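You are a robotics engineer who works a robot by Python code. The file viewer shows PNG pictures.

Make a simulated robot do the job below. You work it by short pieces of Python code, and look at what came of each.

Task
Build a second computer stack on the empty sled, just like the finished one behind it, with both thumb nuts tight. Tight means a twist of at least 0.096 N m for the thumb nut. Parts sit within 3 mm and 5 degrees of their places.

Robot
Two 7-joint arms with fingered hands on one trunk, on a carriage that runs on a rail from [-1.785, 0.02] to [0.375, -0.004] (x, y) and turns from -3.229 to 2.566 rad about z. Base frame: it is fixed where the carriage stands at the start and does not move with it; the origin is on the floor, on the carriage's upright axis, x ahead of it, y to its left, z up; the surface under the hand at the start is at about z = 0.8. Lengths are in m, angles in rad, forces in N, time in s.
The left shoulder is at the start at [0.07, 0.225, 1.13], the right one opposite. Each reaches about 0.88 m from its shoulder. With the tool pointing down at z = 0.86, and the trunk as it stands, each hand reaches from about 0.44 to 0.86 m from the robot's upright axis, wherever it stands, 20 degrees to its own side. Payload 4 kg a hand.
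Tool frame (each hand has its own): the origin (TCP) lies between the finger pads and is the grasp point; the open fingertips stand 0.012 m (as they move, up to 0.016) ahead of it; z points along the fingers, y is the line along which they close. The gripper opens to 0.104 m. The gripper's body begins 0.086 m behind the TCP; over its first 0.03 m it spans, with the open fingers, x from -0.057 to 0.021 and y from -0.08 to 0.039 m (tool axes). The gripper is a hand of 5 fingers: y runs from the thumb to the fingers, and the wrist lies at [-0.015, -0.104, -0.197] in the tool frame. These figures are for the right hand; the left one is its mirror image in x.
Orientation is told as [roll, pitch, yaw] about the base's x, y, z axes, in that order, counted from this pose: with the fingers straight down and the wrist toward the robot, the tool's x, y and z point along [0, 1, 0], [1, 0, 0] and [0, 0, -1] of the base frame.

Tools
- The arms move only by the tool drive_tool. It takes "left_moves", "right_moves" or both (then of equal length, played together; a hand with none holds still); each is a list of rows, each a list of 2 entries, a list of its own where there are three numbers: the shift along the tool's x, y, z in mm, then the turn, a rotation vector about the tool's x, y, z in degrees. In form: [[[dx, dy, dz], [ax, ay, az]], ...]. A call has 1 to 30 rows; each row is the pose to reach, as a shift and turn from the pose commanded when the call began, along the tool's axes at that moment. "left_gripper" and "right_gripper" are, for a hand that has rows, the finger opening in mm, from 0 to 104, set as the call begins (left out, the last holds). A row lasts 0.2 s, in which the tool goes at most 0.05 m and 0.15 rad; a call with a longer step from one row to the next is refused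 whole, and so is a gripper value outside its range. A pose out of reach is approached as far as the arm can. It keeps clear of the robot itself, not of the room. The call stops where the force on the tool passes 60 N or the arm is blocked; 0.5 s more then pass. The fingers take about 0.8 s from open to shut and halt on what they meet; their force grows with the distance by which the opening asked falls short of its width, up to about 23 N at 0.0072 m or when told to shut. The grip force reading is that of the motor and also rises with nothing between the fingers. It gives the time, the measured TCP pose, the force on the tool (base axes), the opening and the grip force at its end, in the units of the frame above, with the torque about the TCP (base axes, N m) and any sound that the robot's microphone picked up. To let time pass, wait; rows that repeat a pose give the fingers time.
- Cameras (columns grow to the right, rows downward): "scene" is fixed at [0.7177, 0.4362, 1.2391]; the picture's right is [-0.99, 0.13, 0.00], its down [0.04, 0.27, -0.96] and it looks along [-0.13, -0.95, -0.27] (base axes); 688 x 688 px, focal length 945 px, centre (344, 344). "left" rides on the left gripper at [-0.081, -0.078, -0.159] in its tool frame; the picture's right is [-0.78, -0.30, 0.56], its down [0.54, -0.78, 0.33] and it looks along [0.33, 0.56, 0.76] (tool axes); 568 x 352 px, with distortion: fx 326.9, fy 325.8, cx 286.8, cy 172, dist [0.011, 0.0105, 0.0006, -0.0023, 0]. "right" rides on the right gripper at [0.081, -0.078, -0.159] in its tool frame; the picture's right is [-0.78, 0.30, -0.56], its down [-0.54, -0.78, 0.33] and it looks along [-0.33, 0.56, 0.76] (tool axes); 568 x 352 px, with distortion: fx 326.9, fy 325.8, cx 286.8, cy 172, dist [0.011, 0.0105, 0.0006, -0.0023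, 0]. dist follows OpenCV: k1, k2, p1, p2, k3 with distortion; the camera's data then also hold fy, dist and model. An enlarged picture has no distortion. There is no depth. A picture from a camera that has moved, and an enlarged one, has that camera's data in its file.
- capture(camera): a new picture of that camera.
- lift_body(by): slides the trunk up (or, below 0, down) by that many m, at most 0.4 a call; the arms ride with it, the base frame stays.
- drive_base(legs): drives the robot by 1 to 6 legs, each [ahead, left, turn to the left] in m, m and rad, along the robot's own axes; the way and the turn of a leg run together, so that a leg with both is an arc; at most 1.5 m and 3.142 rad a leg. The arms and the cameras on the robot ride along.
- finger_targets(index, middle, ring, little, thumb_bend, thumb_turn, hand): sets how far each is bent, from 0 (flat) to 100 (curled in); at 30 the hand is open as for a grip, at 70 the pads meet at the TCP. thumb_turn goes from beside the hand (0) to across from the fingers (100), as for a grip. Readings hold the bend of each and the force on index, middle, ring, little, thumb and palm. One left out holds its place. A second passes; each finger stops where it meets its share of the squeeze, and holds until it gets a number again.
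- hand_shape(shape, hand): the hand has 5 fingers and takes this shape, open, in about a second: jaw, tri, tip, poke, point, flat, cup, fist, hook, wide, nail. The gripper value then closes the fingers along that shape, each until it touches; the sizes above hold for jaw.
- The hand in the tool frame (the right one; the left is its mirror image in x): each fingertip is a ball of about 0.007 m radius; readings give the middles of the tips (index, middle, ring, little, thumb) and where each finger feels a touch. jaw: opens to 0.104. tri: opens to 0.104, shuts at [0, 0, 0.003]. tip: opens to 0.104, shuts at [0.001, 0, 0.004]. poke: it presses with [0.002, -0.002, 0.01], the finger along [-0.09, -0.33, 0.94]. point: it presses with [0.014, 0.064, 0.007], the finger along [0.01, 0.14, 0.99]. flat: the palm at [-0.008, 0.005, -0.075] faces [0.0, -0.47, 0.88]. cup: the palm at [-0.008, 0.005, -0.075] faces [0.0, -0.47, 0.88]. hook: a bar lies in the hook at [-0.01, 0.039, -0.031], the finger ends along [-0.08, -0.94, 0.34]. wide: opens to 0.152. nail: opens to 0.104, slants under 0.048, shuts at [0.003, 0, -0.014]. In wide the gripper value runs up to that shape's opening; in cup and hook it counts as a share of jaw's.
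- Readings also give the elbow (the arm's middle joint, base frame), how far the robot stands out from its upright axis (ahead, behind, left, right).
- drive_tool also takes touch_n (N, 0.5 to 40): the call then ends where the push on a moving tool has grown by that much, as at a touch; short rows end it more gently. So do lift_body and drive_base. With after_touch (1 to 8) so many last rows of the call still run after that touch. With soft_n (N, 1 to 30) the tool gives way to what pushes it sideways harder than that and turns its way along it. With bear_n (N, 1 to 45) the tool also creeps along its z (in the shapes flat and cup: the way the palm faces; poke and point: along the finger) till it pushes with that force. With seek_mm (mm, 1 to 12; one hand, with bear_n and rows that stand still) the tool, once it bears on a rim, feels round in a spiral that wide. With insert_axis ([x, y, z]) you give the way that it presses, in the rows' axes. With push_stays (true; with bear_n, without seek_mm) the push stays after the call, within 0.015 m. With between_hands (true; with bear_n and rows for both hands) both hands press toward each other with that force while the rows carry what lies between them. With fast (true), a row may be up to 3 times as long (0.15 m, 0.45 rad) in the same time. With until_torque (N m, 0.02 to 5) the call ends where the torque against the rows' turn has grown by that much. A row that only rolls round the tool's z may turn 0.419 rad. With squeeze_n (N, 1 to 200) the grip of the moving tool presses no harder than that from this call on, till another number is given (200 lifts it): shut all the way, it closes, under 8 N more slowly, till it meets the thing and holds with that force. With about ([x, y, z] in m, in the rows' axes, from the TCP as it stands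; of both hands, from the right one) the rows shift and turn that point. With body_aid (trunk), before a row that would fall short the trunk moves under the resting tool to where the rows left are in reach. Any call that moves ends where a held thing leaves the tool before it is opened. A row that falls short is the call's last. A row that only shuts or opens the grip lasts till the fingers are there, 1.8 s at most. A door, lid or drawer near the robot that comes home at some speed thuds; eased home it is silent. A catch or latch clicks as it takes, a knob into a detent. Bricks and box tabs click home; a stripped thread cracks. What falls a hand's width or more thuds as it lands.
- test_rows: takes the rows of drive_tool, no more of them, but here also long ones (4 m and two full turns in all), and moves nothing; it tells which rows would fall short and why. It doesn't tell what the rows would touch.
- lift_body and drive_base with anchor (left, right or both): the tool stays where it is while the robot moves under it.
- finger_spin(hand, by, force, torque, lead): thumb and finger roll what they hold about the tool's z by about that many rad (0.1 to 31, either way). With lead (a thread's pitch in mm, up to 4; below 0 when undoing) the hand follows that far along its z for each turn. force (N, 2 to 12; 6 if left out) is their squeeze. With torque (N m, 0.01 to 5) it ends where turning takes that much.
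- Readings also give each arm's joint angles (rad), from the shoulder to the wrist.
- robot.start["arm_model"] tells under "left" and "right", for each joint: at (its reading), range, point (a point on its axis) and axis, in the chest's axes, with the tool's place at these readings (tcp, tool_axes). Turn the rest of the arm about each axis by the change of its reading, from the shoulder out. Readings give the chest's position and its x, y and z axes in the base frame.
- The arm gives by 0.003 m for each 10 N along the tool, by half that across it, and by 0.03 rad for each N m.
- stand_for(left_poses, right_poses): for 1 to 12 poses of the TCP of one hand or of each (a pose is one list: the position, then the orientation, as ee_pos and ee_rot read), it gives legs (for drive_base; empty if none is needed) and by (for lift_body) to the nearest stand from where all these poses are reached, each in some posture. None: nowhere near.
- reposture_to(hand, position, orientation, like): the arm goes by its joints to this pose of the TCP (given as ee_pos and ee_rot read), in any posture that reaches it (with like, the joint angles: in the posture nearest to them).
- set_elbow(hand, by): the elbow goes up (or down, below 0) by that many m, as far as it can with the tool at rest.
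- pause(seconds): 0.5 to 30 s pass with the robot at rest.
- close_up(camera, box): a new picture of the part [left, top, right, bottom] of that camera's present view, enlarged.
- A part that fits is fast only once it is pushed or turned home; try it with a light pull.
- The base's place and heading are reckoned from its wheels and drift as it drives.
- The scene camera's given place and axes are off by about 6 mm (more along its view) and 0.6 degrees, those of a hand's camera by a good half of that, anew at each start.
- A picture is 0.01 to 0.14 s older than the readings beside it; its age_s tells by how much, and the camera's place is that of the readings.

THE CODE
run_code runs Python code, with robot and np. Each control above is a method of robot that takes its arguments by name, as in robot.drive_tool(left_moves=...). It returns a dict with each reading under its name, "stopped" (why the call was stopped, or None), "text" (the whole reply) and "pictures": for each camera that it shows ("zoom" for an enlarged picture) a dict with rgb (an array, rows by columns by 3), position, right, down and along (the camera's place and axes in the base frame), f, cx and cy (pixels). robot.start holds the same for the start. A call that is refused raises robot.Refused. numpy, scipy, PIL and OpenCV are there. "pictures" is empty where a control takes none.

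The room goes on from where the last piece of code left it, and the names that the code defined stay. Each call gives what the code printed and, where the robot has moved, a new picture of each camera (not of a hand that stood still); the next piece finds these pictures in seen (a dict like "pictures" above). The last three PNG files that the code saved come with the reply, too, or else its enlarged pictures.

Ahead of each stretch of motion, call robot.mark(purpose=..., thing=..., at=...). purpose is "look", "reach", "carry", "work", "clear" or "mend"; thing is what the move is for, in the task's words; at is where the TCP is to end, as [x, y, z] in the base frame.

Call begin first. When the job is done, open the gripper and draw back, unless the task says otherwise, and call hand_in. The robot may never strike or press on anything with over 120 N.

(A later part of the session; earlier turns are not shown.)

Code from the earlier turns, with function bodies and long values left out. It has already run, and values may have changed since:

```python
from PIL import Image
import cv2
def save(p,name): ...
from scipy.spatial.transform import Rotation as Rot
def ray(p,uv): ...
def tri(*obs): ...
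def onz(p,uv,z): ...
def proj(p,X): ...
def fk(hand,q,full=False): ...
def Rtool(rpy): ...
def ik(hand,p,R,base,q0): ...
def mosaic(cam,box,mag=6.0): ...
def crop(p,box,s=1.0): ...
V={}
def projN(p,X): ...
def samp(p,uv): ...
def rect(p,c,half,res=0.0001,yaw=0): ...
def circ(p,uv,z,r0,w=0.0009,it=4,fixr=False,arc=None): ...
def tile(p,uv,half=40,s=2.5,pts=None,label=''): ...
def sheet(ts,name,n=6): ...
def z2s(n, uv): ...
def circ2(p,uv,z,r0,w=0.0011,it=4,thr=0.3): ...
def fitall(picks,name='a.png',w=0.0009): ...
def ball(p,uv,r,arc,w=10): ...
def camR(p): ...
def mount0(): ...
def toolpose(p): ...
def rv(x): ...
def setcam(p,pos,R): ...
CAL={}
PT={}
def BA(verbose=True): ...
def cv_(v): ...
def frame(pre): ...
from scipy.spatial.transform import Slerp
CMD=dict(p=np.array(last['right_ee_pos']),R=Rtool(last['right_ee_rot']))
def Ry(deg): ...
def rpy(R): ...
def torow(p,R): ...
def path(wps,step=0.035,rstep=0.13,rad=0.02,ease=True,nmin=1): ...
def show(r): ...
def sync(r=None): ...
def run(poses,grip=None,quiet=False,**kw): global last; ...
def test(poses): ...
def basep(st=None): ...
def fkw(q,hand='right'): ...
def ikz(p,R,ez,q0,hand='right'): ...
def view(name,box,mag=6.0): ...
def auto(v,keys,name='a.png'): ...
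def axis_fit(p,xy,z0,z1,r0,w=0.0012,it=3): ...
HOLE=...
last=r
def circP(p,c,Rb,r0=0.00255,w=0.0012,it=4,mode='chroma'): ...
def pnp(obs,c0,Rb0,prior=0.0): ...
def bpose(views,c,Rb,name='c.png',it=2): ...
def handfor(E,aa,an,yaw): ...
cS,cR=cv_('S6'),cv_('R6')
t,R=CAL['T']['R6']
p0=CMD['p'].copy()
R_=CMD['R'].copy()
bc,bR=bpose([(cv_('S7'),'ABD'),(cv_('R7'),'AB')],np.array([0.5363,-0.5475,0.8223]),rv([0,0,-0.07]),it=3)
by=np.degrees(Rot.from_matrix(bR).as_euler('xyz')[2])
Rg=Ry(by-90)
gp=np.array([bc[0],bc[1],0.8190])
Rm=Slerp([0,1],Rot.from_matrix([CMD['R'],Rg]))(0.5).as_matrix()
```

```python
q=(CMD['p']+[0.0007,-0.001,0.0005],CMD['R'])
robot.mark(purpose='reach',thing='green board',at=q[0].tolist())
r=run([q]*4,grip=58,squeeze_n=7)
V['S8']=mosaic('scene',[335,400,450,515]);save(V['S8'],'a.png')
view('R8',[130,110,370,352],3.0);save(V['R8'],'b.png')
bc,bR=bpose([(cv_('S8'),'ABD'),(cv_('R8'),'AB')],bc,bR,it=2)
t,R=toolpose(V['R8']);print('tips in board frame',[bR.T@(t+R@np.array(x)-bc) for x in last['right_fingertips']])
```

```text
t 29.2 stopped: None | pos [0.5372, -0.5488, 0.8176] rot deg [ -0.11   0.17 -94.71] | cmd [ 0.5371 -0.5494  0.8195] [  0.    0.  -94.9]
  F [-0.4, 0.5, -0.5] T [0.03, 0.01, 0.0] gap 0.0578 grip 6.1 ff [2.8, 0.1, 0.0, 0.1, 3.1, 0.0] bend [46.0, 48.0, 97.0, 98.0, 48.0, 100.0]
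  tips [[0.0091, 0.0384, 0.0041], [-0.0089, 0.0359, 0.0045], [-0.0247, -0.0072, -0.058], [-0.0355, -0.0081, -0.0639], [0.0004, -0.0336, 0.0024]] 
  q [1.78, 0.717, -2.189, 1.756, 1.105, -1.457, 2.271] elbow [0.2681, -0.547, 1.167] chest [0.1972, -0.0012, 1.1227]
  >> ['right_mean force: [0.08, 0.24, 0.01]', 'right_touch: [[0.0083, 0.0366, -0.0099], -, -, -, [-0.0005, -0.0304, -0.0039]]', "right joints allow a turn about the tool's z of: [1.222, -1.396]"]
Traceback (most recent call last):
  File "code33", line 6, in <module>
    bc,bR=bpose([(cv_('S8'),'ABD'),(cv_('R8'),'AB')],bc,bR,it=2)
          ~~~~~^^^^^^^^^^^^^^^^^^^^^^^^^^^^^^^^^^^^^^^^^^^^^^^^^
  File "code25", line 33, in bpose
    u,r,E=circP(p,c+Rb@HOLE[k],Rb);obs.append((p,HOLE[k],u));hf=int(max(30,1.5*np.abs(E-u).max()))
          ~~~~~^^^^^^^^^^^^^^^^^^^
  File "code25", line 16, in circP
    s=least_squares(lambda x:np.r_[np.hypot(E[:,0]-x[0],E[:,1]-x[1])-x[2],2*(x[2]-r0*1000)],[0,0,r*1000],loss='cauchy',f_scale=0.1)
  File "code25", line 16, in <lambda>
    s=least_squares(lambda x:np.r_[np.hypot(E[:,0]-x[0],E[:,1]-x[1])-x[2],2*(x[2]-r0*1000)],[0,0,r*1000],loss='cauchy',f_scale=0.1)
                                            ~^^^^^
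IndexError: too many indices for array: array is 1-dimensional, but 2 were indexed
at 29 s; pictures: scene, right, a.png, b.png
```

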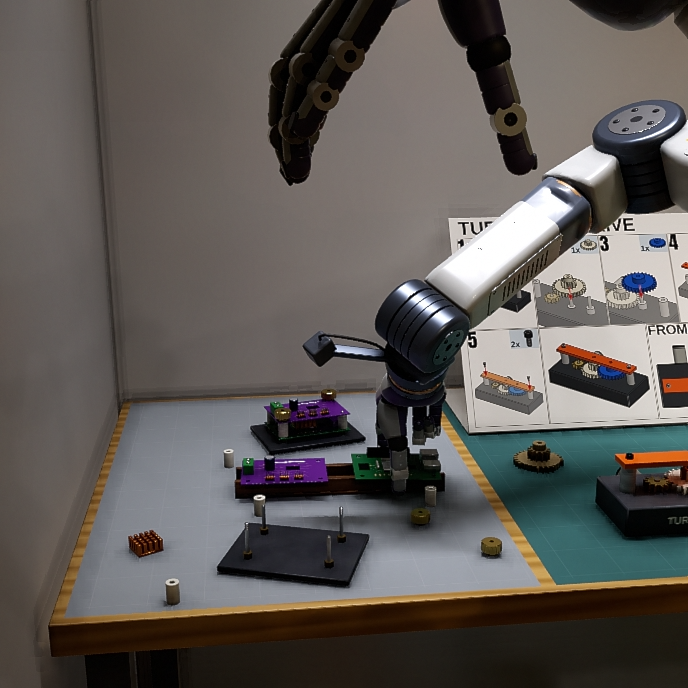

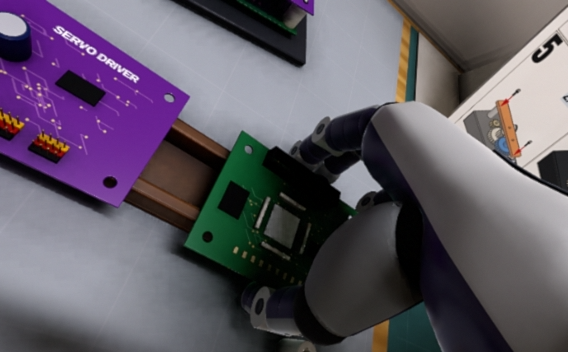

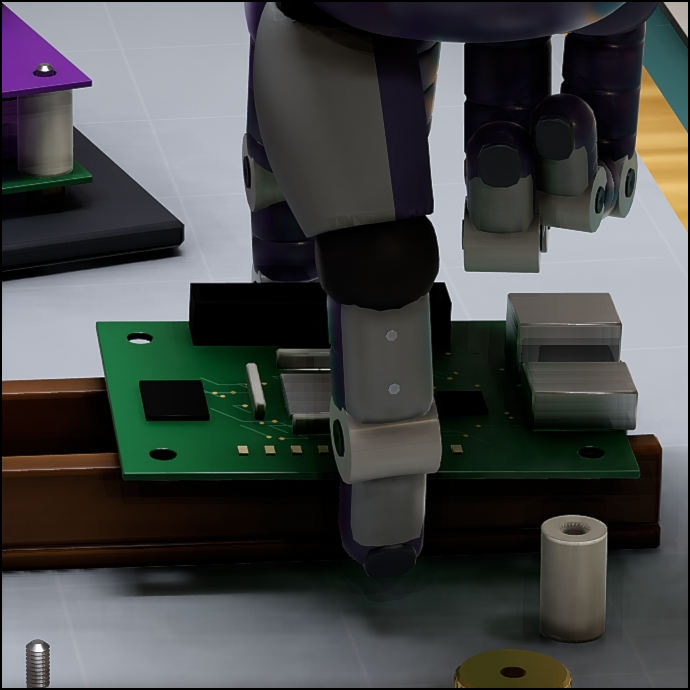

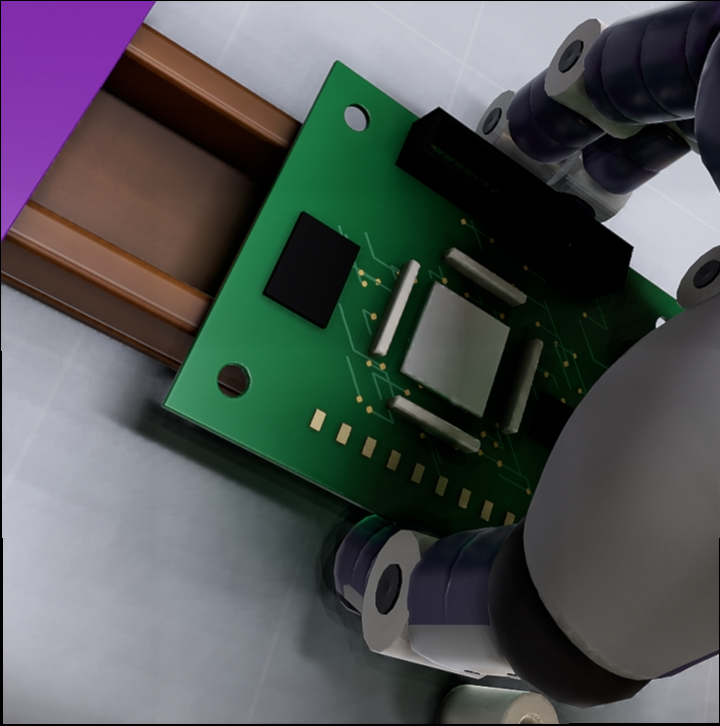

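```python
cS,cR=cv_('S8'),cv_('R8')
obs=[(cS,HOLE['B'],np.array([140,338.])),(cS,HOLE['A'],np.array([162,454.])),(cS,HOLE['D'],np.array([592,452.])),(cR,HOLE['B'],np.array([357,117.])),(cR,HOLE['A'],np.array([233,380.]))]
bc,bR,e=pnp(obs,bc,bR)
bc,bR=bpose([(cS,'ABD'),(cR,'AB')],bc,bR,it=2)
t,R=toolpose(V['R8']);print('tips in board frame',[bR.T@(t+R@np.array(x)-bc) for x in last['right_fingertips']])
print('touch',[bR.T@(t+R@np.array(x)-bc) for x in ([0.0083,0.0366,-0.0099],[-0.0005,-0.0304,-0.0039])])
print([bc+bR@np.array([sx*0.048,sy*0.034,0]) for sx in(1,-1) for sy in (1,-1)])
view('R8b',[270,110,370,210],6.0);save(V['R8b'],'a.png')
```

```text
board [ 0.5364 -0.551   0.824 ] [-2.3248 -1.658  -3.1674] res [-0.33  0.21 -0.44  0.19 -0.5  -0.03  0.63  0.3   0.56  0.24  0.    0.  ]
tips in board frame [array([ 0.008 , -0.0351, -0.012 ]), array([-0.0099, -0.0321, -0.0117]), array([-0.0225,  0.0087,  0.0531]), array([-0.0331,  0.0096,  0.0593]), array([ 0.0014,  0.037 , -0.0069])]
touch [array([ 0.0077, -0.0339,  0.0021]), array([ 0.0006,  0.0335, -0.0008])]
[array([ 0.5862, -0.5198,  0.824 ]), array([ 0.5824, -0.5876,  0.8267]), array([ 0.4904, -0.5145,  0.8212]), array([ 0.4865, -0.5823,  0.8239])]
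at 29 s; pictures: c.png, a.png
```

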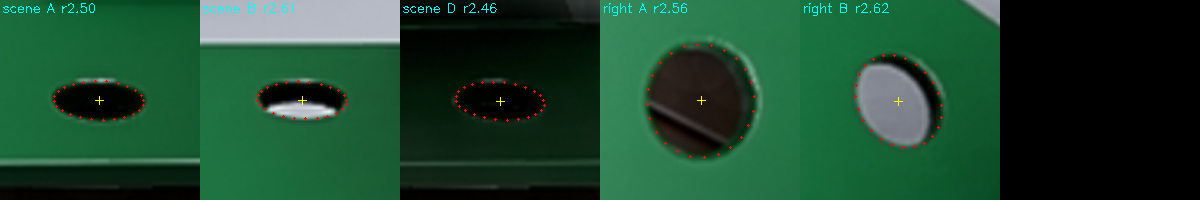

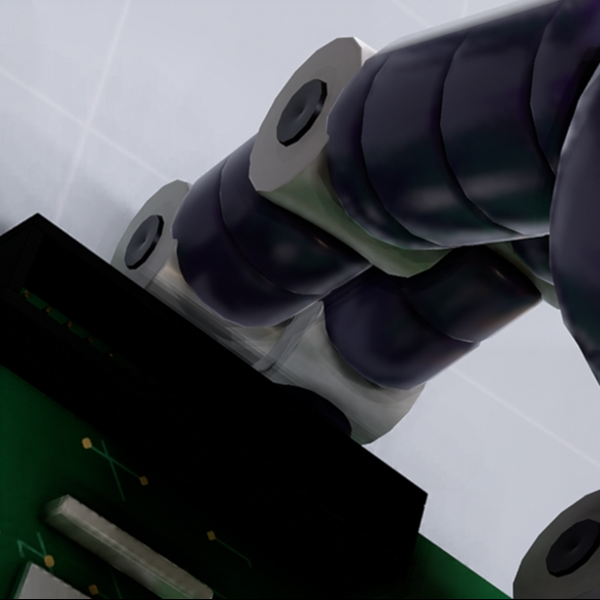

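```python
p0=CMD['p'].copy();R_=CMD['R'].copy()
robot.mark(purpose='carry',thing='green board',at=[0.663,-0.395,0.818])
r=run([(p0+[0,0,z],R_) for z in (0.002,0.006,0.012,0.018,0.022)])
def bmeas(tag,c,Rb,sks='ABD',rks='AB',rbox=[130,110,370,352]):
    u=projN(setcam(dict(V['S0'],f=945.1,cx=344,cy=344),*CAL['S']),c)
    V['S'+tag]=mosaic('scene',[u[0]-65,u[1]-50,u[0]+65,u[1]+64]);save(V['S'+tag],'a.png')
    view('R'+tag,rbox,3.0);save(V['R'+tag],'b.png')
    return cv_('S'+tag),cv_('R'+tag)
cS,cR=bmeas('9',bc+[0,0,0.021],bR)
```

```text
t 30.8 stopped: None | pos [0.5367, -0.5481, 0.8412] rot deg [ -0.11   0.17 -94.71] | cmd [ 0.5371 -0.5494  0.8415] [  0.    0.  -94.9]
  F [0.7, 0.8, -0.7] T [-0.01, 0.0, -0.04] gap 0.0582 grip 1.8 ff [1.1, 0.3, 0.0, 0.0, 1.5, 0.1] bend [47.0, 48.0, 97.0, 98.0, 47.0, 100.0]
  tips [[0.0083, 0.0375, 0.0045], [-0.0089, 0.0359, 0.0045], [-0.0247, -0.0072, -0.058], [-0.0359, -0.0074, -0.0642], [0.0002, -0.0363, 0.0026]] 
  q [1.817, 0.733, -2.166, 1.775, 1.129, -1.491, 2.243] elbow [0.2601, -0.5502, 1.1738] chest [0.1972, -0.0012, 1.1227]
  >> ['right_touch: [[0.009, 0.0358, -0.0096], -, -, -, [0.0005, -0.0311, -0.0028]]', "right joints allow a turn about the tool's z of: [1.222, -1.396]"]
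at 31 s; pictures: scene, right, a.png, b.png
```

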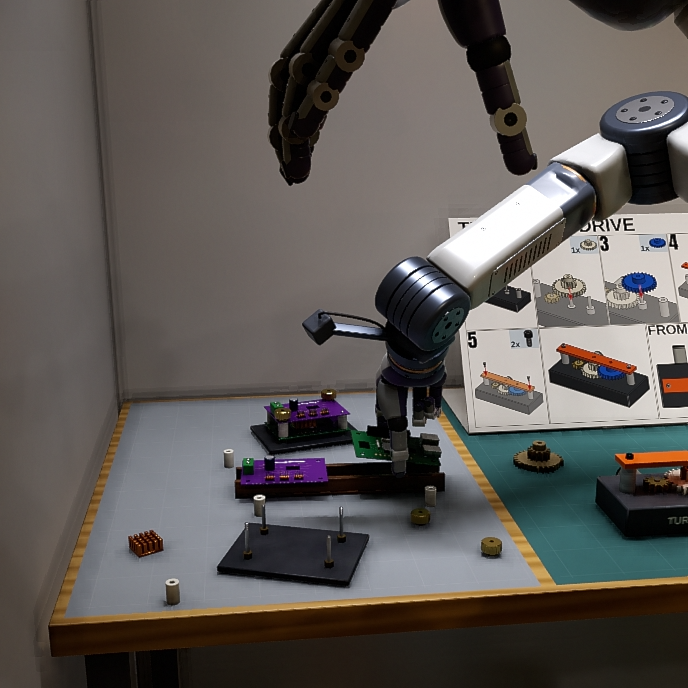

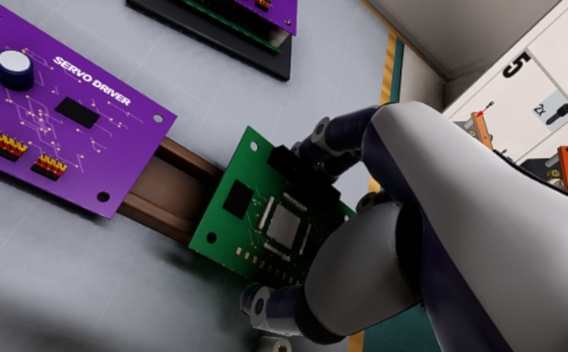

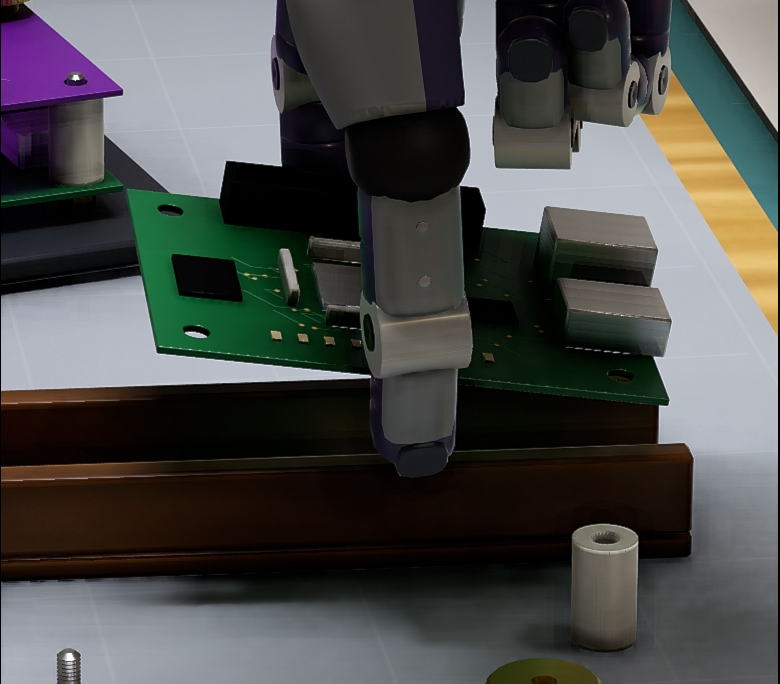

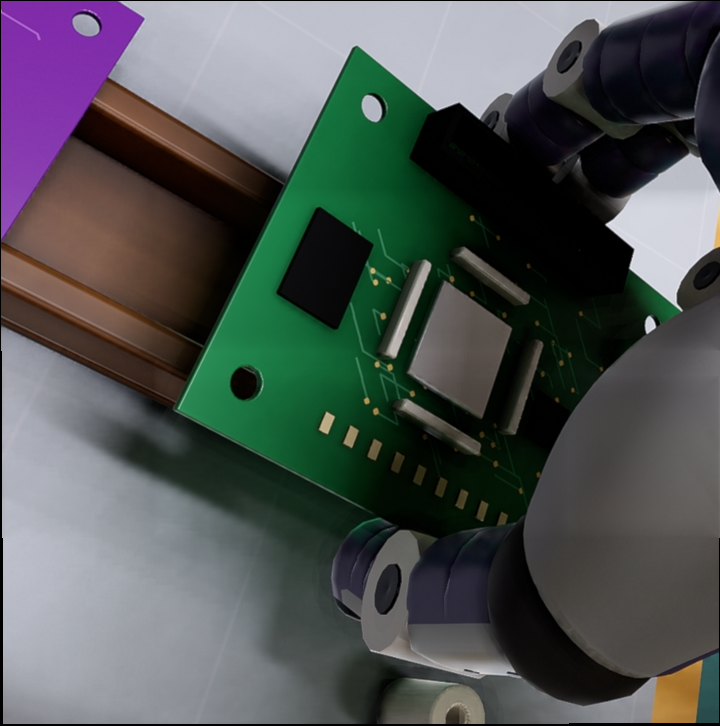

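```python
obs=[(cS,HOLE['B'],np.array([170,210.])),(cS,HOLE['A'],np.array([196,331.])),(cS,HOLE['D'],np.array([620,376.])),(cR,HOLE['B'],np.array([374,107.])),(cR,HOLE['A'],np.array([246,383.]))]
bc,bR,e=pnp(obs,bc,bR);print(bc,np.degrees(Rot.from_matrix(bR).as_euler('xyz')),e)
r=run([(CMD['p']+[0,0,z],CMD['R']) for z in (0.001,0.002,0.003)],grip=52,squeeze_n=7)
cS,cR=bmeas('10',bc,bR)
```

```text
[ 0.5363 -0.5508  0.8468] [-4.9233 -8.8415 -1.9512] [-0.03 -0.12  0.05  0.07 -0.12 -0.02 -0.08  0.26  0.1  -0.15 -0.   -0.  ]
t 31.9 stopped: None | pos [0.5358, -0.5469, 0.8436] rot deg [ -0.11   0.17 -94.71] | cmd [ 0.5371 -0.5494  0.8445] [  0.    0.  -94.9]
  F [0.4, 0.2, -0.5] T [0.0, -0.01, -0.02] gap 0.0529 grip 4.8 ff [4.9, 0.7, 0.1, 0.0, 5.4, 0.1] bend [48.0, 50.0, 100.0, 100.0, 50.0, 100.0]
  tips [[0.0091, 0.0362, 0.0039], [-0.0094, 0.0335, 0.0039], [-0.0255, -0.0063, -0.0648], [-0.0365, -0.0058, -0.0689], [-0.0007, -0.0347, 0.0037]] 
  q [1.822, 0.737, -2.164, 1.777, 1.133, -1.496, 2.238] elbow [0.2601, -0.5493, 1.175] chest [0.1972, -0.0012, 1.1227]
  >> ['right_touch: [[0.0103, 0.037, -0.0107], [-0.0086, 0.0377, -0.0089], -, -, [-0.0002, -0.0325, -0.0054]]', "right joints allow a turn about the tool's z of: [1.222, -1.396]"]
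at 32 s; pictures: scene, right, a.png, b.png
```

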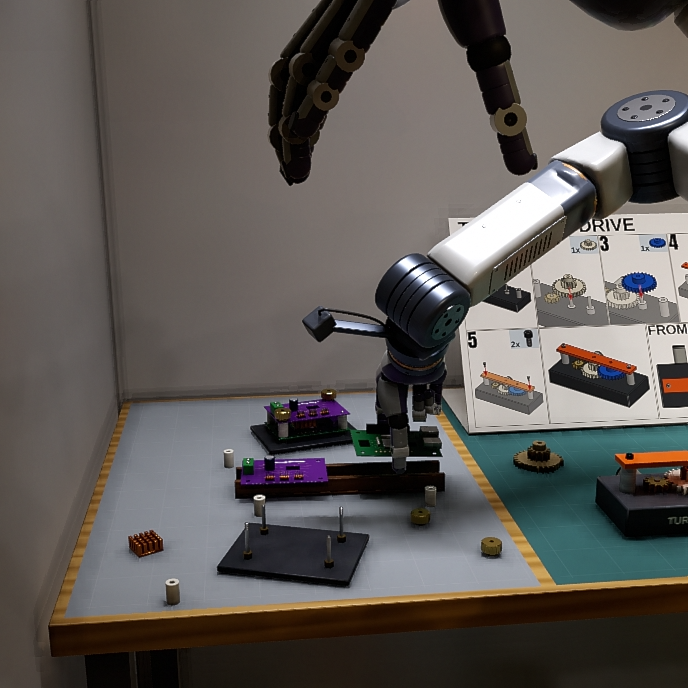

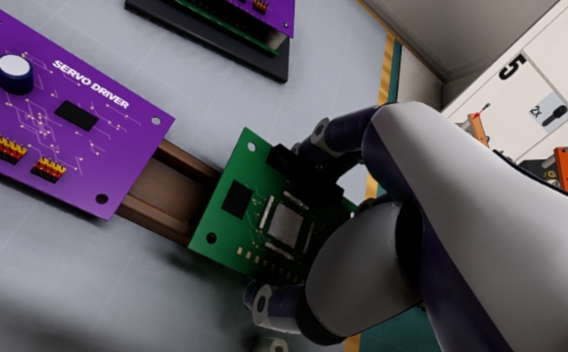

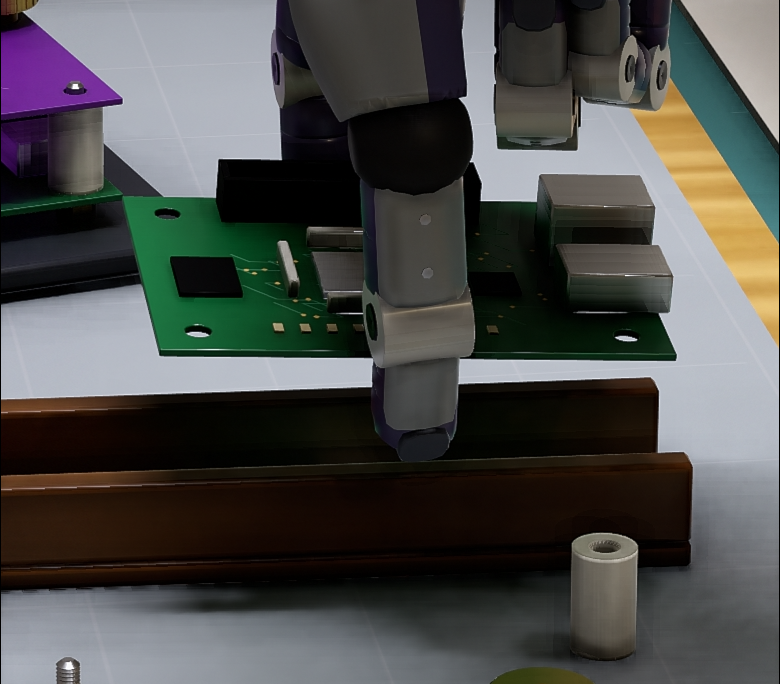

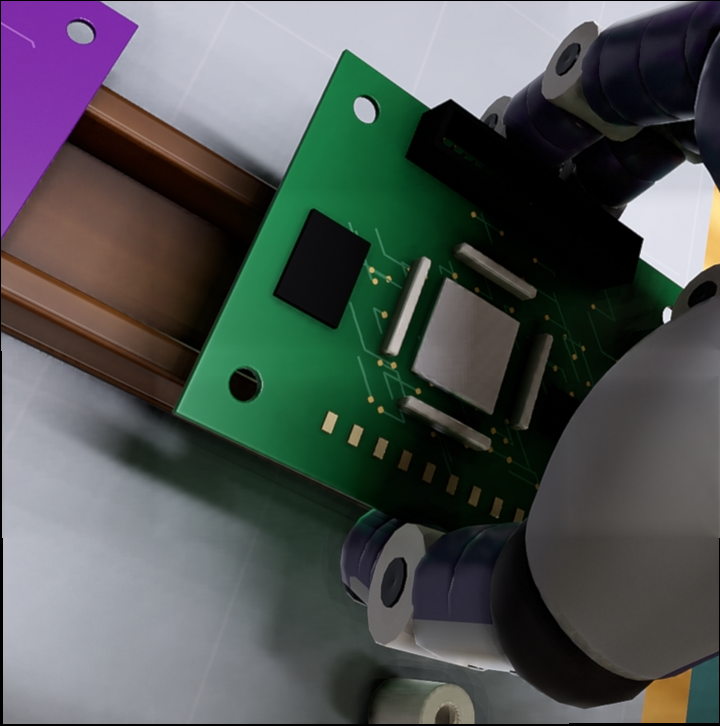

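```python
obs=[(cS,HOLE['B'],np.array([167,213.])),(cS,HOLE['A'],np.array([198,331.])),(cS,HOLE['D'],np.array([627,335.])),(cR,HOLE['B'],np.array([366,108.])),(cR,HOLE['A'],np.array([245,384.]))]
bc,bR,e=pnp(obs,bc,bR);bc,bR=bpose([(cS,'ABD'),(cR,'AB')],bc,bR,it=2)
t,R=toolpose(V['R10'])
hb_t=R.T@(bc-t);hb_R=R.T@bR;print(hb_t)
sc,sy,a,b=frame('P');SR=rv([0,0,sy])
def hand_for_board(z):
    Rh=SR@hb_R.T;return np.r_[sc[:2],z]-Rh@hb_t,Rh
tg,Rs=hand_for_board(0.852);print(tg,np.degrees(rpy(Rs)))
p0=CMD['p'].copy()
ps=path([(np.r_[p0[:2],0.874],CMD['R']),(np.r_[tg[:2],0.868],Rs),(tg,Rs)],step=0.018,rad=0.015)
print(len(ps));test(ps+[(tg-[0,0,0.025],Rs)])
robot.mark(purpose='carry',thing='green board',at=(tg-[0,0,0.025]).tolist())
r=run(ps)
cS,cR=bmeas('11',np.r_[sc[:2],0.838],SR,rbox=[100,90,370,352])
```

```text
board [ 0.5358 -0.5502  0.8524] [-4.005  -3.3956 -1.5416] res [ 0.19 -0.09  0.2  -0.11  0.16  0.02 -0.26 -0.16 -0.27 -0.06 -0.    0.  ]
[ 0.0005  0.0033 -0.0088]
[ 0.6625 -0.392   0.8435] [  -3.7439    3.9737 -113.1904]
17
every row is in reach
right fingertips at the last pose, as now bent (base frame): [[0.656, -0.426, 0.81], [0.641, -0.417, 0.812], [0.644, -0.381, 0.884], [0.633, -0.376, 0.889], [0.675, -0.359, 0.817]]
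t 35.8 stopped: None | pos [0.662, -0.3893, 0.8423] rot deg [  -3.78    4.01 -113.04] | cmd [ 0.6625 -0.392   0.8435] [  -3.74    3.97 -113.19]
  F [0.5, -0.3, -0.2] T [-0.01, 0.04, 0.01] gap 0.0537 grip 5.0 ff [4.3, 0.5, 0.0, 0.0, 4.3, 0.0] bend [48.0, 51.0, 100.0, 100.0, 50.0, 100.0]
  tips [[0.0091, 0.0362, 0.0039], [-0.0082, 0.0327, 0.0031], [-0.0251, -0.0037, -0.0645], [-0.0365, -0.0058, -0.0689], [-0.0007, -0.0347, 0.0037]] 
  q [1.672, 0.161, -1.99, 1.241, 1.499, -1.721, 2.477] elbow [0.417, -0.4327, 1.1494] chest [0.1962, -0.002, 1.1242]
  >> ['right_touch: [[0.0088, 0.0365, -0.0116], [-0.0089, 0.0384, -0.0088], -, -, [-0.0003, -0.0311, -0.0063]]', "right joints allow a turn about the tool's z of: [1.047, -2.094]"]
at 36 s; pictures: scene, right, c.png, a.png, b.png
```

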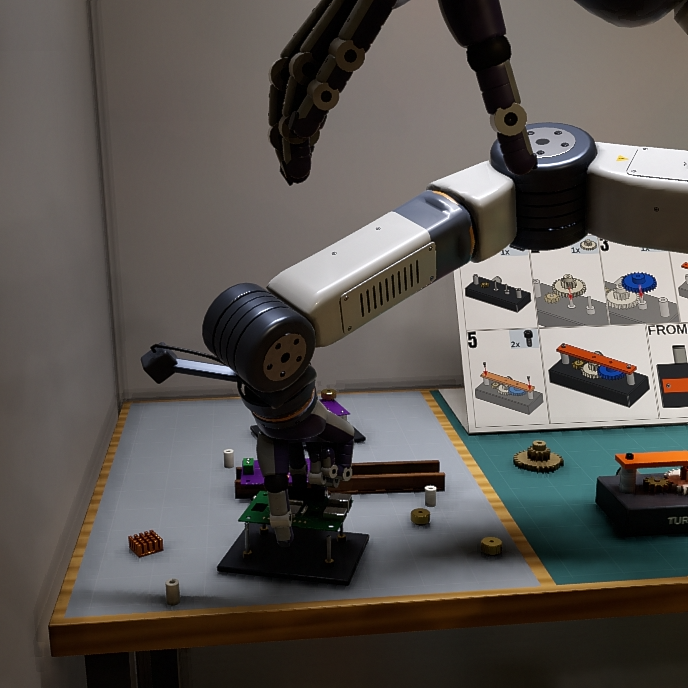

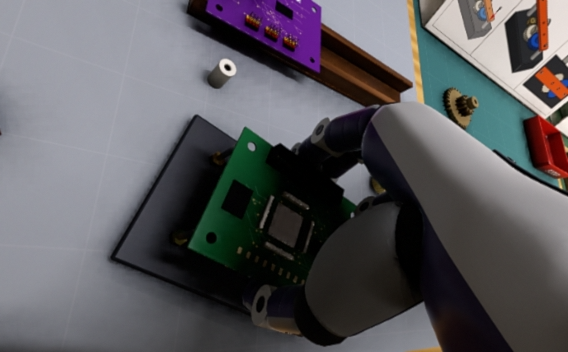

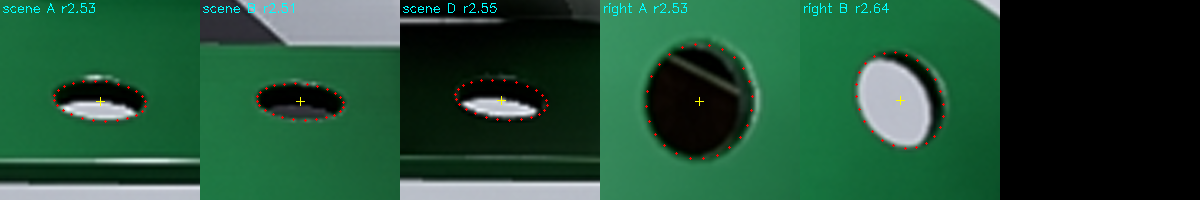

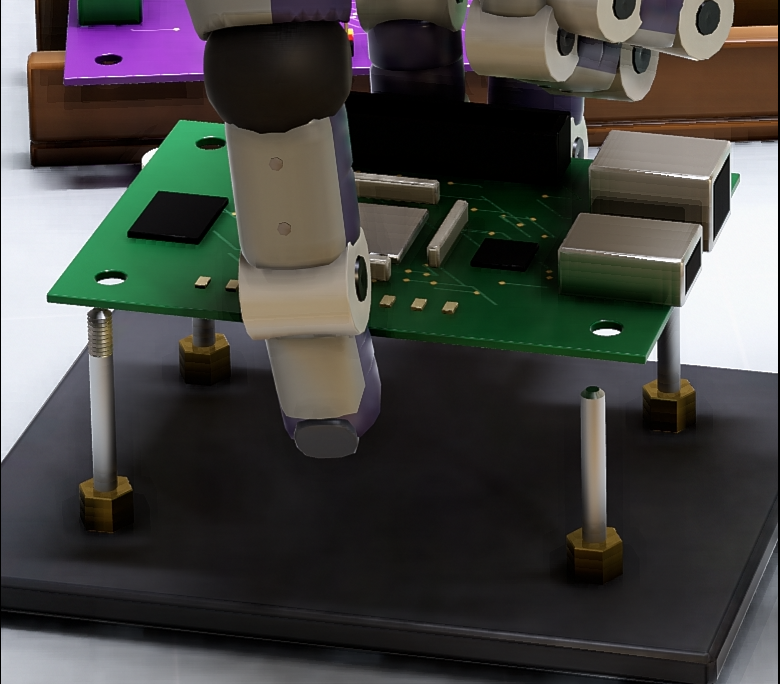

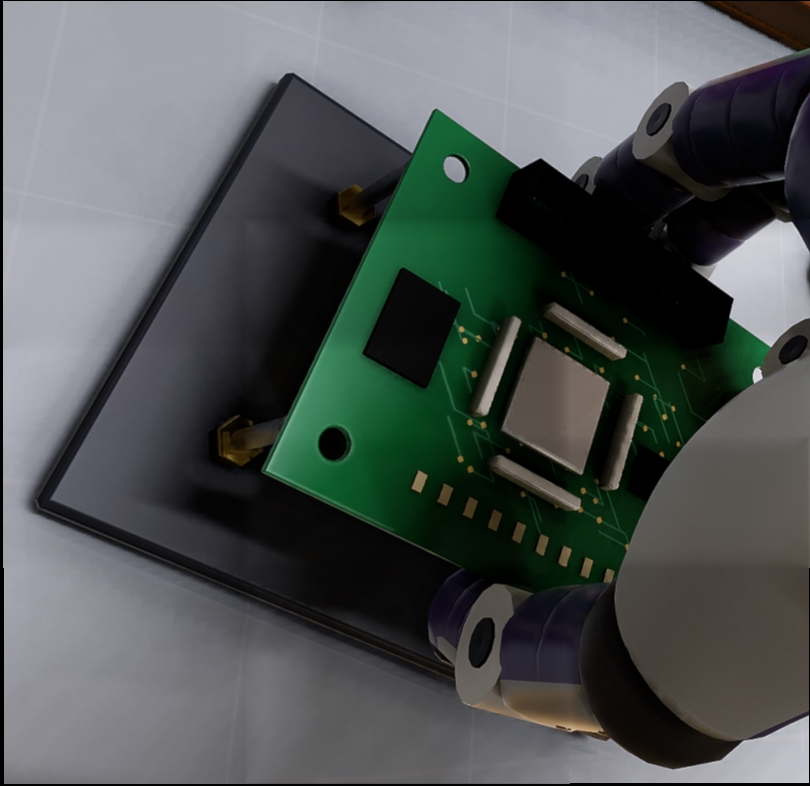

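```python
view('R11',[100,0,370,352],4.0)
auto('R11',['pA','pD','pC','s2'],'a.png')
BA(False);sc,sy,a,b=frame('P');SR=rv([0,0,sy]);print(sc,np.degrees(sy),a,b)
cS,cR=cv_('S11'),cv_('R11')
t,R=CAL['T']['R11'];print(t,np.degrees(rpy(R)))
bc,bR=bpose([(cS,'ABD'),(cR,'AB')],t+R@hb_t,R@hb_R,it=3)
def offs():
    for k in 'ABCD':
        h=bc+bR@HOLE[k];pp=np.r_[sc[:2],0]+SR@HOLE[k];print(k,'hole-post mm',np.round((h-pp)[:2]*1000,2),'z',round(h[2],4))
offs()
def overlay(p,segs,name,box=None,s=1.0):
    q=crop(p,box,s) if box is not None else dict(p)
    im=np.ascontiguousarray(np.clip(255*(q['rgb']/255.)**0.6,0,255).astype(np.uint8))
    for X in segs:
        for u in projN(q,X): cv2.circle(im,(int(round(u[0]*16)),int(round(u[1]*16))),12,(255,0,0),-1,cv2.LINE_AA,4)
    Image.fromarray(im).save(name)
def ring(c,r,n=24,R=np.eye(3)):
    th=np.linspace(0,2*np.pi,n,endpoint=False);return np.asarray(c)+r*(np.cos(th)[:,None]*R[:,0]+np.sin(th)[:,None]*R[:,1])
segs=[]
for k in 'ABCD':
    pp=np.r_[sc[:2],0]+SR@HOLE[k]
    segs+=[ring(pp+[0,0,0.8131],0.00195),ring(pp+[0,0,0.8131],0.0046,6,SR),np.array([pp+[0,0,z] for z in np.arange(0.815,PT['P'+k][2],0.002)])]
overlay(cR,segs,'a.png',[240,560,680,1040],2.0);overlay(cS,segs,'b.png',[0,220,780,620],1.5)
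```

```text
pA [ 0.5362 -0.2974  0.    ] 2.5
pD [ 0.498  -0.6384  0.    ] 2.49
pC [ 0.7939 -0.5029  0.    ] 2.56
s2 [ 0.6935 -0.4492  0.    ] 6.0
[ 0.662  -0.3962  0.8418] -20.045384283167348 0.07992998601045335 0.05203448533430882
[ 0.6611 -0.3888  0.8422] [  -3.7547    3.9916 -113.1133]
board [ 0.6603 -0.3927  0.8512] [  0.2491  -0.3183 -20.0578] res [-0.11  0.11 -0.18  0.13 -0.08  0.    0.24 -0.01  0.2  -0.04  0.    0.  ]
A hole-post mm [-1.69  3.56] z 0.8516
B hole-post mm [-1.7   3.57] z 0.8514
C hole-post mm [-1.69  3.58] z 0.8509
D hole-post mm [-1.68  3.58] z 0.8511
at 36 s; pictures: c.png, a.png, b.png
```

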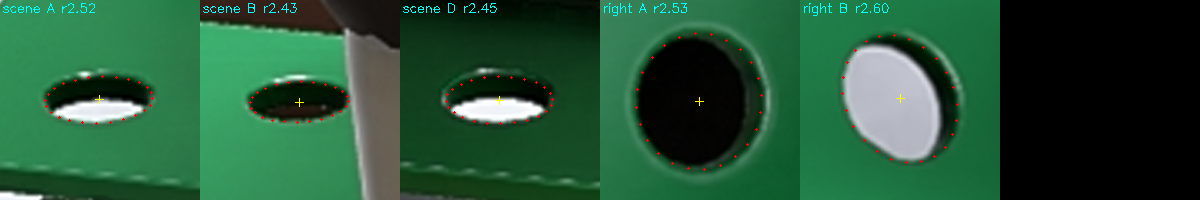

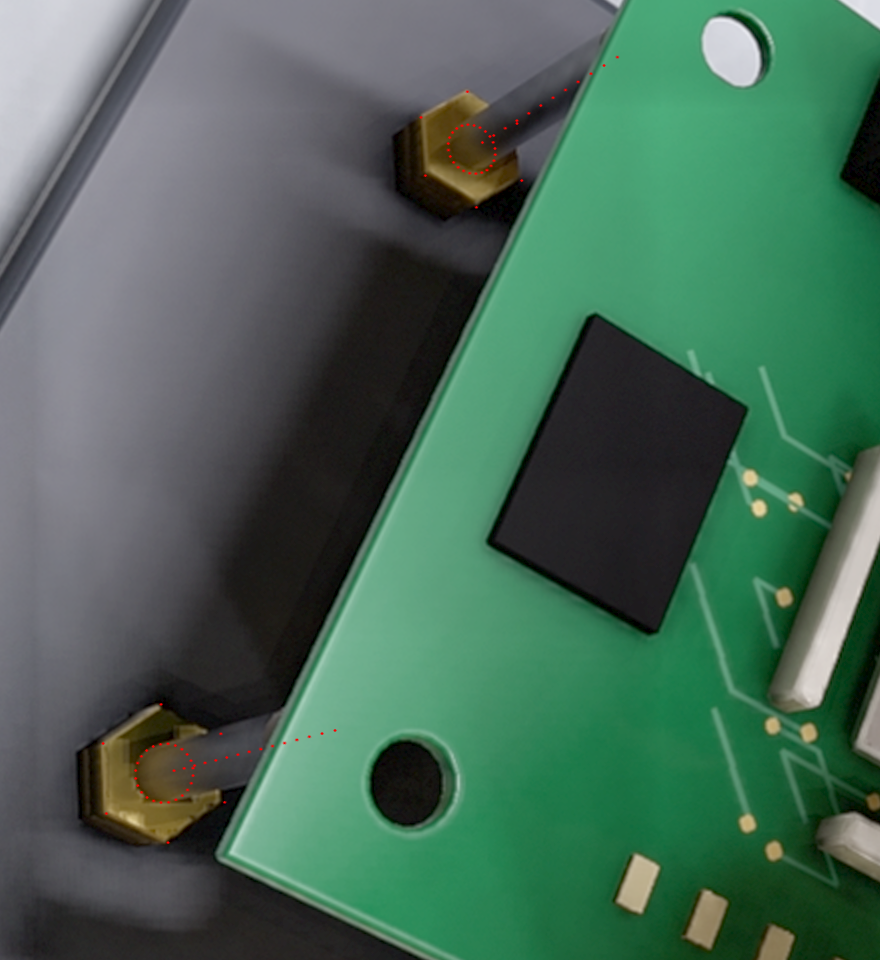

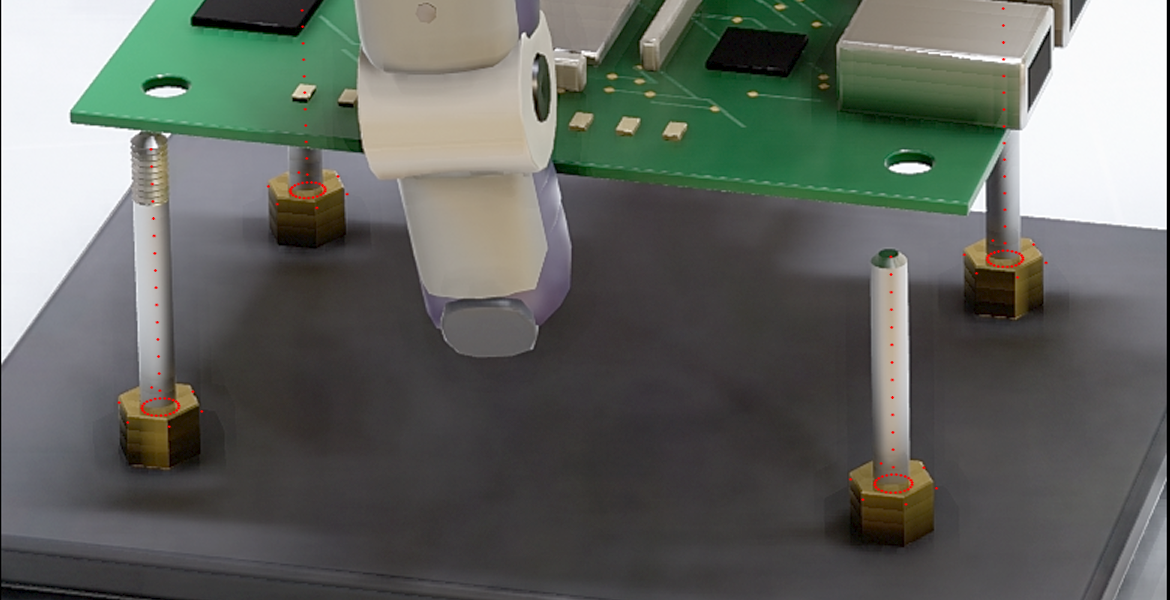

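```python
def remeasure(tag,keys=['pA','pD','pC','s2'],sks='ABD',rks='AB',rbox=[100,0,370,352]):
    global bc,bR,sc,SR
    u=projN(setcam(dict(V['S0'],f=945.1,cx=344,cy=344),*CAL['S']),np.r_[sc[:2],0.835])
    V['S'+tag]=mosaic('scene',[u[0]-65,u[1]-50,u[0]+65,u[1]+64]);view('R'+tag,rbox,3.0)
    auto('R'+tag,keys,'a.png');BA(False);sc,sy,a,b=frame('P');SR=rv([0,0,sy])
    t,R=CAL['T']['R'+tag];print('tool',t,np.degrees(rpy(R)))
    bc,bR=bpose([(cv_('S'+tag),sks),(cv_('R'+tag),rks)],t+R@hb_t,R@hb_R,it=3);offs()
    print('in hand',R.T@(bc-t))
    save(V['S'+tag],'a.png')
hb_t=R.T@(bc-t);hb_R=R.T@bR
r=run([(CMD['p']+[0.0011,-0.0022,-0.002],CMD['R'])]*2)
remeasure('12')
```

```text
t 36.4 stopped: None | pos [0.6641, -0.3915, 0.8409] rot deg [  -3.78    4.01 -113.04] | cmd [ 0.6636 -0.3942  0.8415] [  -3.74    3.97 -113.19]
  F [0.4, -0.1, -0.2] T [0.0, -0.01, -0.02] gap 0.0537 grip 4.4 ff [4.2, 0.5, 0.0, 0.1, 4.5, 0.1] bend [48.0, 51.0, 100.0, 100.0, 50.0, 100.0]
  tips [[0.0091, 0.0362, 0.0039], [-0.0082, 0.0327, 0.0031], [-0.0251, -0.0037, -0.0645], [-0.0365, -0.0058, -0.0689], [-0.0007, -0.0347, 0.0037]] 
  q [1.669, 0.159, -1.991, 1.23, 1.497, -1.717, 2.47] elbow [0.4202, -0.43, 1.1495] chest [0.1963, -0.0021, 1.1242]
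  >> ['right_touch: [[0.0085, 0.0367, -0.011], [-0.0095, 0.0383, -0.0089], -, -, [-0.0005, -0.0305, -0.0058]]', "right joints allow a turn about the tool's z of: [1.047, -2.094]"]
pA [ 0.8357 -0.3711  0.    ] 2.48
pD [ 0.7633 -0.5584  0.    ] 2.44
pC [ 1.0219 -0.38    0.    ] 2.54
s2 [ 0.9093 -0.4242  0.    ] 6.0
tool [ 0.6627 -0.3908  0.8409] [  -3.7828    3.9835 -113.1228]
board [ 0.6616 -0.3948  0.8493] [  0.2133  -0.2955 -20.1075] res [-0.05  0.11 -0.17  0.04 -0.09  0.    0.22 -0.08  0.11  0.07  0.    0.  ]
A hole-post mm [-0.47  1.53] z 0.8496
B hole-post mm [-0.5   1.54] z 0.8494
C hole-post mm [-0.48  1.59] z 0.849
D hole-post mm [-0.45  1.58] z 0.8492
in hand [ 0.      0.0036 -0.0087]
at 36 s; pictures: scene, c.png, a.png
```

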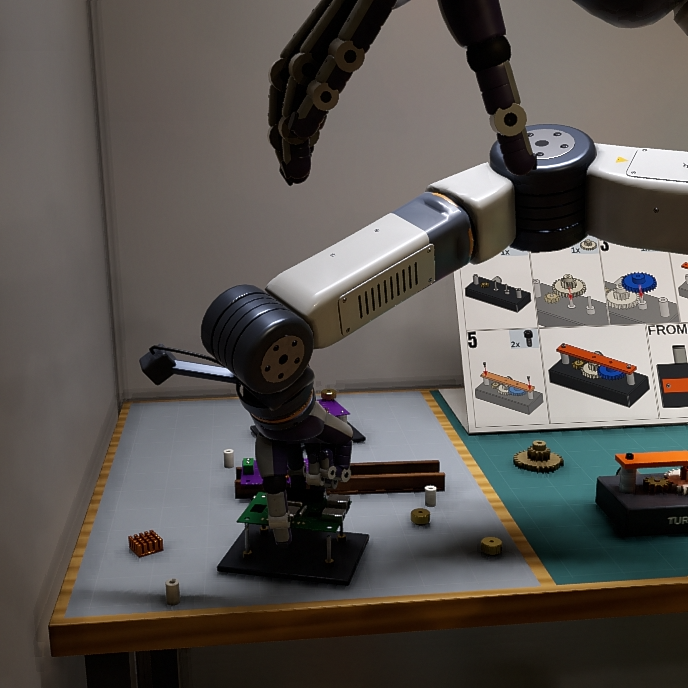

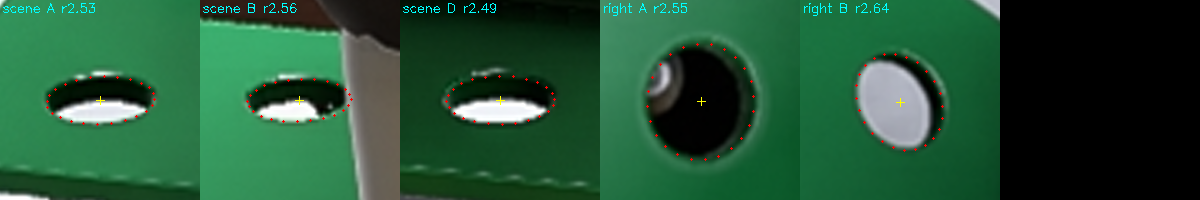

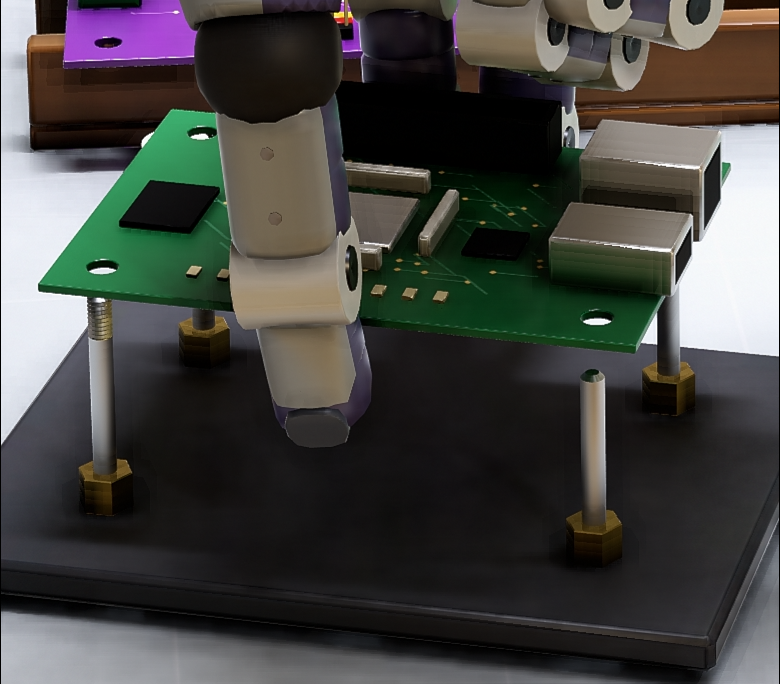

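```python
p0=CMD['p']+[0.00047,-0.00156,0];R_=CMD['R'].copy()
r=run([(p0+[0,0,-z],R_) for z in (0.001,0.002,0.004,0.006,0.008,0.010,0.012,0.014,0.016)],touch_n=3)
if r['stopped']: sync()
V['S13']=mosaic('scene',[225,478,355,592]);save(V['S13'],'a.png')
view('R13',[130,110,370,352],3.0);save(V['R13'],'b.png')
```

```text
t 38.5 stopped: None | pos [0.6641, -0.394, 0.8248] rot deg [  -3.78    4.01 -113.04] | cmd [ 0.6641 -0.3957  0.8255] [  -3.74    3.97 -113.19]
  F [-0.8, -0.3, 0.3] T [0.01, 0.0, 0.02] gap 0.0537 grip 4.6 ff [4.2, 0.4, 0.1, 0.1, 4.4, 0.0] bend [48.0, 51.0, 100.0, 100.0, 50.0, 100.0]
  tips [[0.0091, 0.0362, 0.0039], [-0.0092, 0.033, 0.0039], [-0.0251, -0.0037, -0.0645], [-0.0365, -0.0058, -0.0689], [-0.0007, -0.0347, 0.0037]] 
  q [1.639, 0.154, -1.998, 1.21, 1.477, -1.698, 2.466] elbow [0.4233, -0.4302, 1.1396] chest [0.1962, -0.002, 1.1242]
  >> ['right_touch: [[0.0091, 0.0363, -0.0116], [-0.0093, 0.0379, -0.009], -, -, [-0.0002, -0.0313, -0.0058]]', "right joints allow a turn about the tool's z of: [1.047, -1.92]"]
at 39 s; pictures: scene, right, a.png, b.png
```

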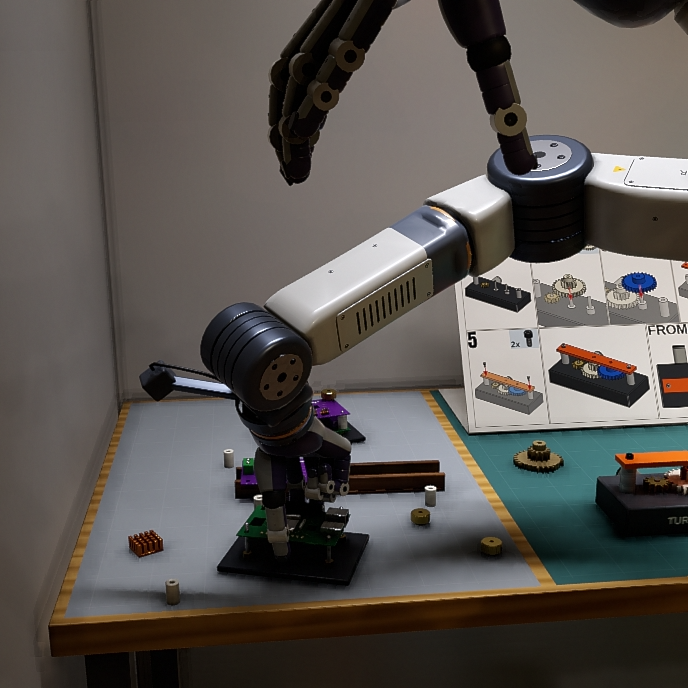

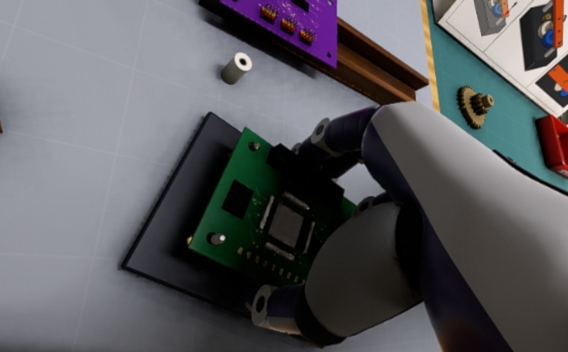

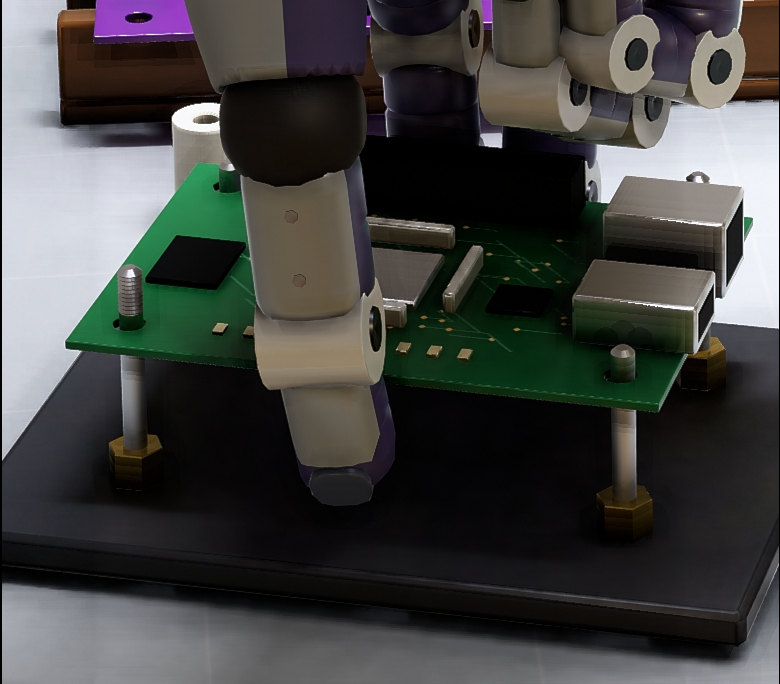

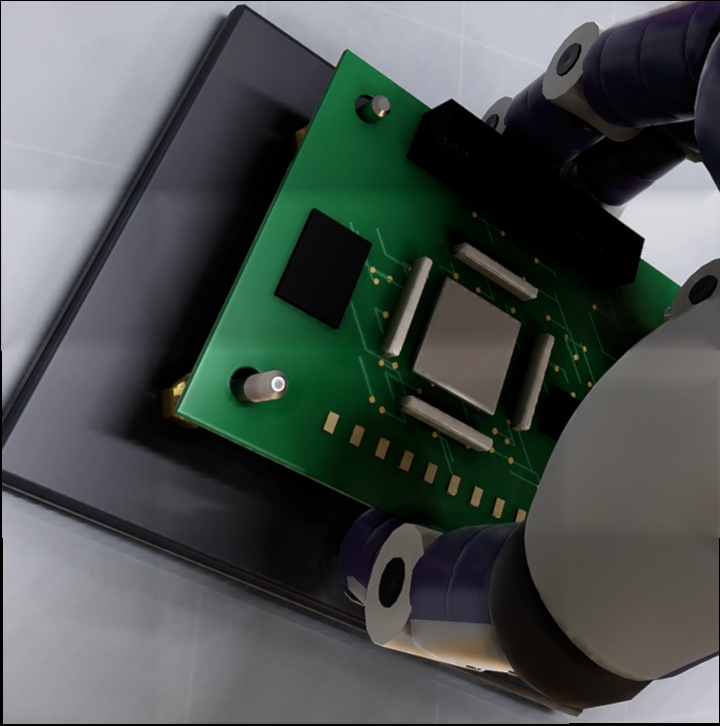

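```python
robot.mark(purpose='clear',thing='green board',at=CMD['p'].tolist())
r=run([(CMD['p'],CMD['R'])],grip=80)
V['S14']=mosaic('scene',[215,488,375,602]);save(V['S14'],'a.png')
cS0,cR0=cv_('S0'),cv_('R0')
X,e=tri((cS0,z2s('left',(222,173))),(cR0,(250+667,215)));print(X,e)
u=projN(cS0,X-[0,0,0.005]);a=crop(cS0,[u[0]-125,u[1]-110,u[0]+125,u[1]+110],3);HS_a=a
u=projN(cR0,X-[0,0,0.005]);b=crop(cR0,[u[0]-75,u[1]-75,u[0]+75,u[1]+75],5);HS_b=b
save(a,'b.png');save(b,'c.png')
```

```text
t 40.0 stopped: None | pos [0.6641, -0.3939, 0.8249] rot deg [  -3.78    4.01 -113.04] | cmd [ 0.6641 -0.3957  0.8255] [  -3.74    3.97 -113.19]
  F [-0.7, -0.6, 0.0] T [0.0, 0.01, -0.02] gap 0.0801 grip 0.1 ff [0.0, 0.0, 0.1, 0.0, 0.0, 0.0] bend [39.0, 39.0, 96.0, 97.0, 39.0, 99.0]
  tips [[0.0088, 0.0473, 0.0048], [-0.0088, 0.0467, 0.0042], [-0.0249, -0.007, -0.056], [-0.0358, -0.0089, -0.0632], [0.0, -0.048, 0.0028]] 
  q [1.639, 0.154, -1.998, 1.21, 1.477, -1.698, 2.466] elbow [0.4233, -0.4302, 1.1396] chest [0.1962, -0.002, 1.1242]
  >> ['right_mean force: [0.07, 0.14, -0.08]', "right joints allow a turn about the tool's z of: [1.047, -1.92]"]
[ 0.8078 -0.4312  0.8131] [0.14, 0.14]
at 40 s; pictures: scene, right, a.png, b.png, c.png
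```

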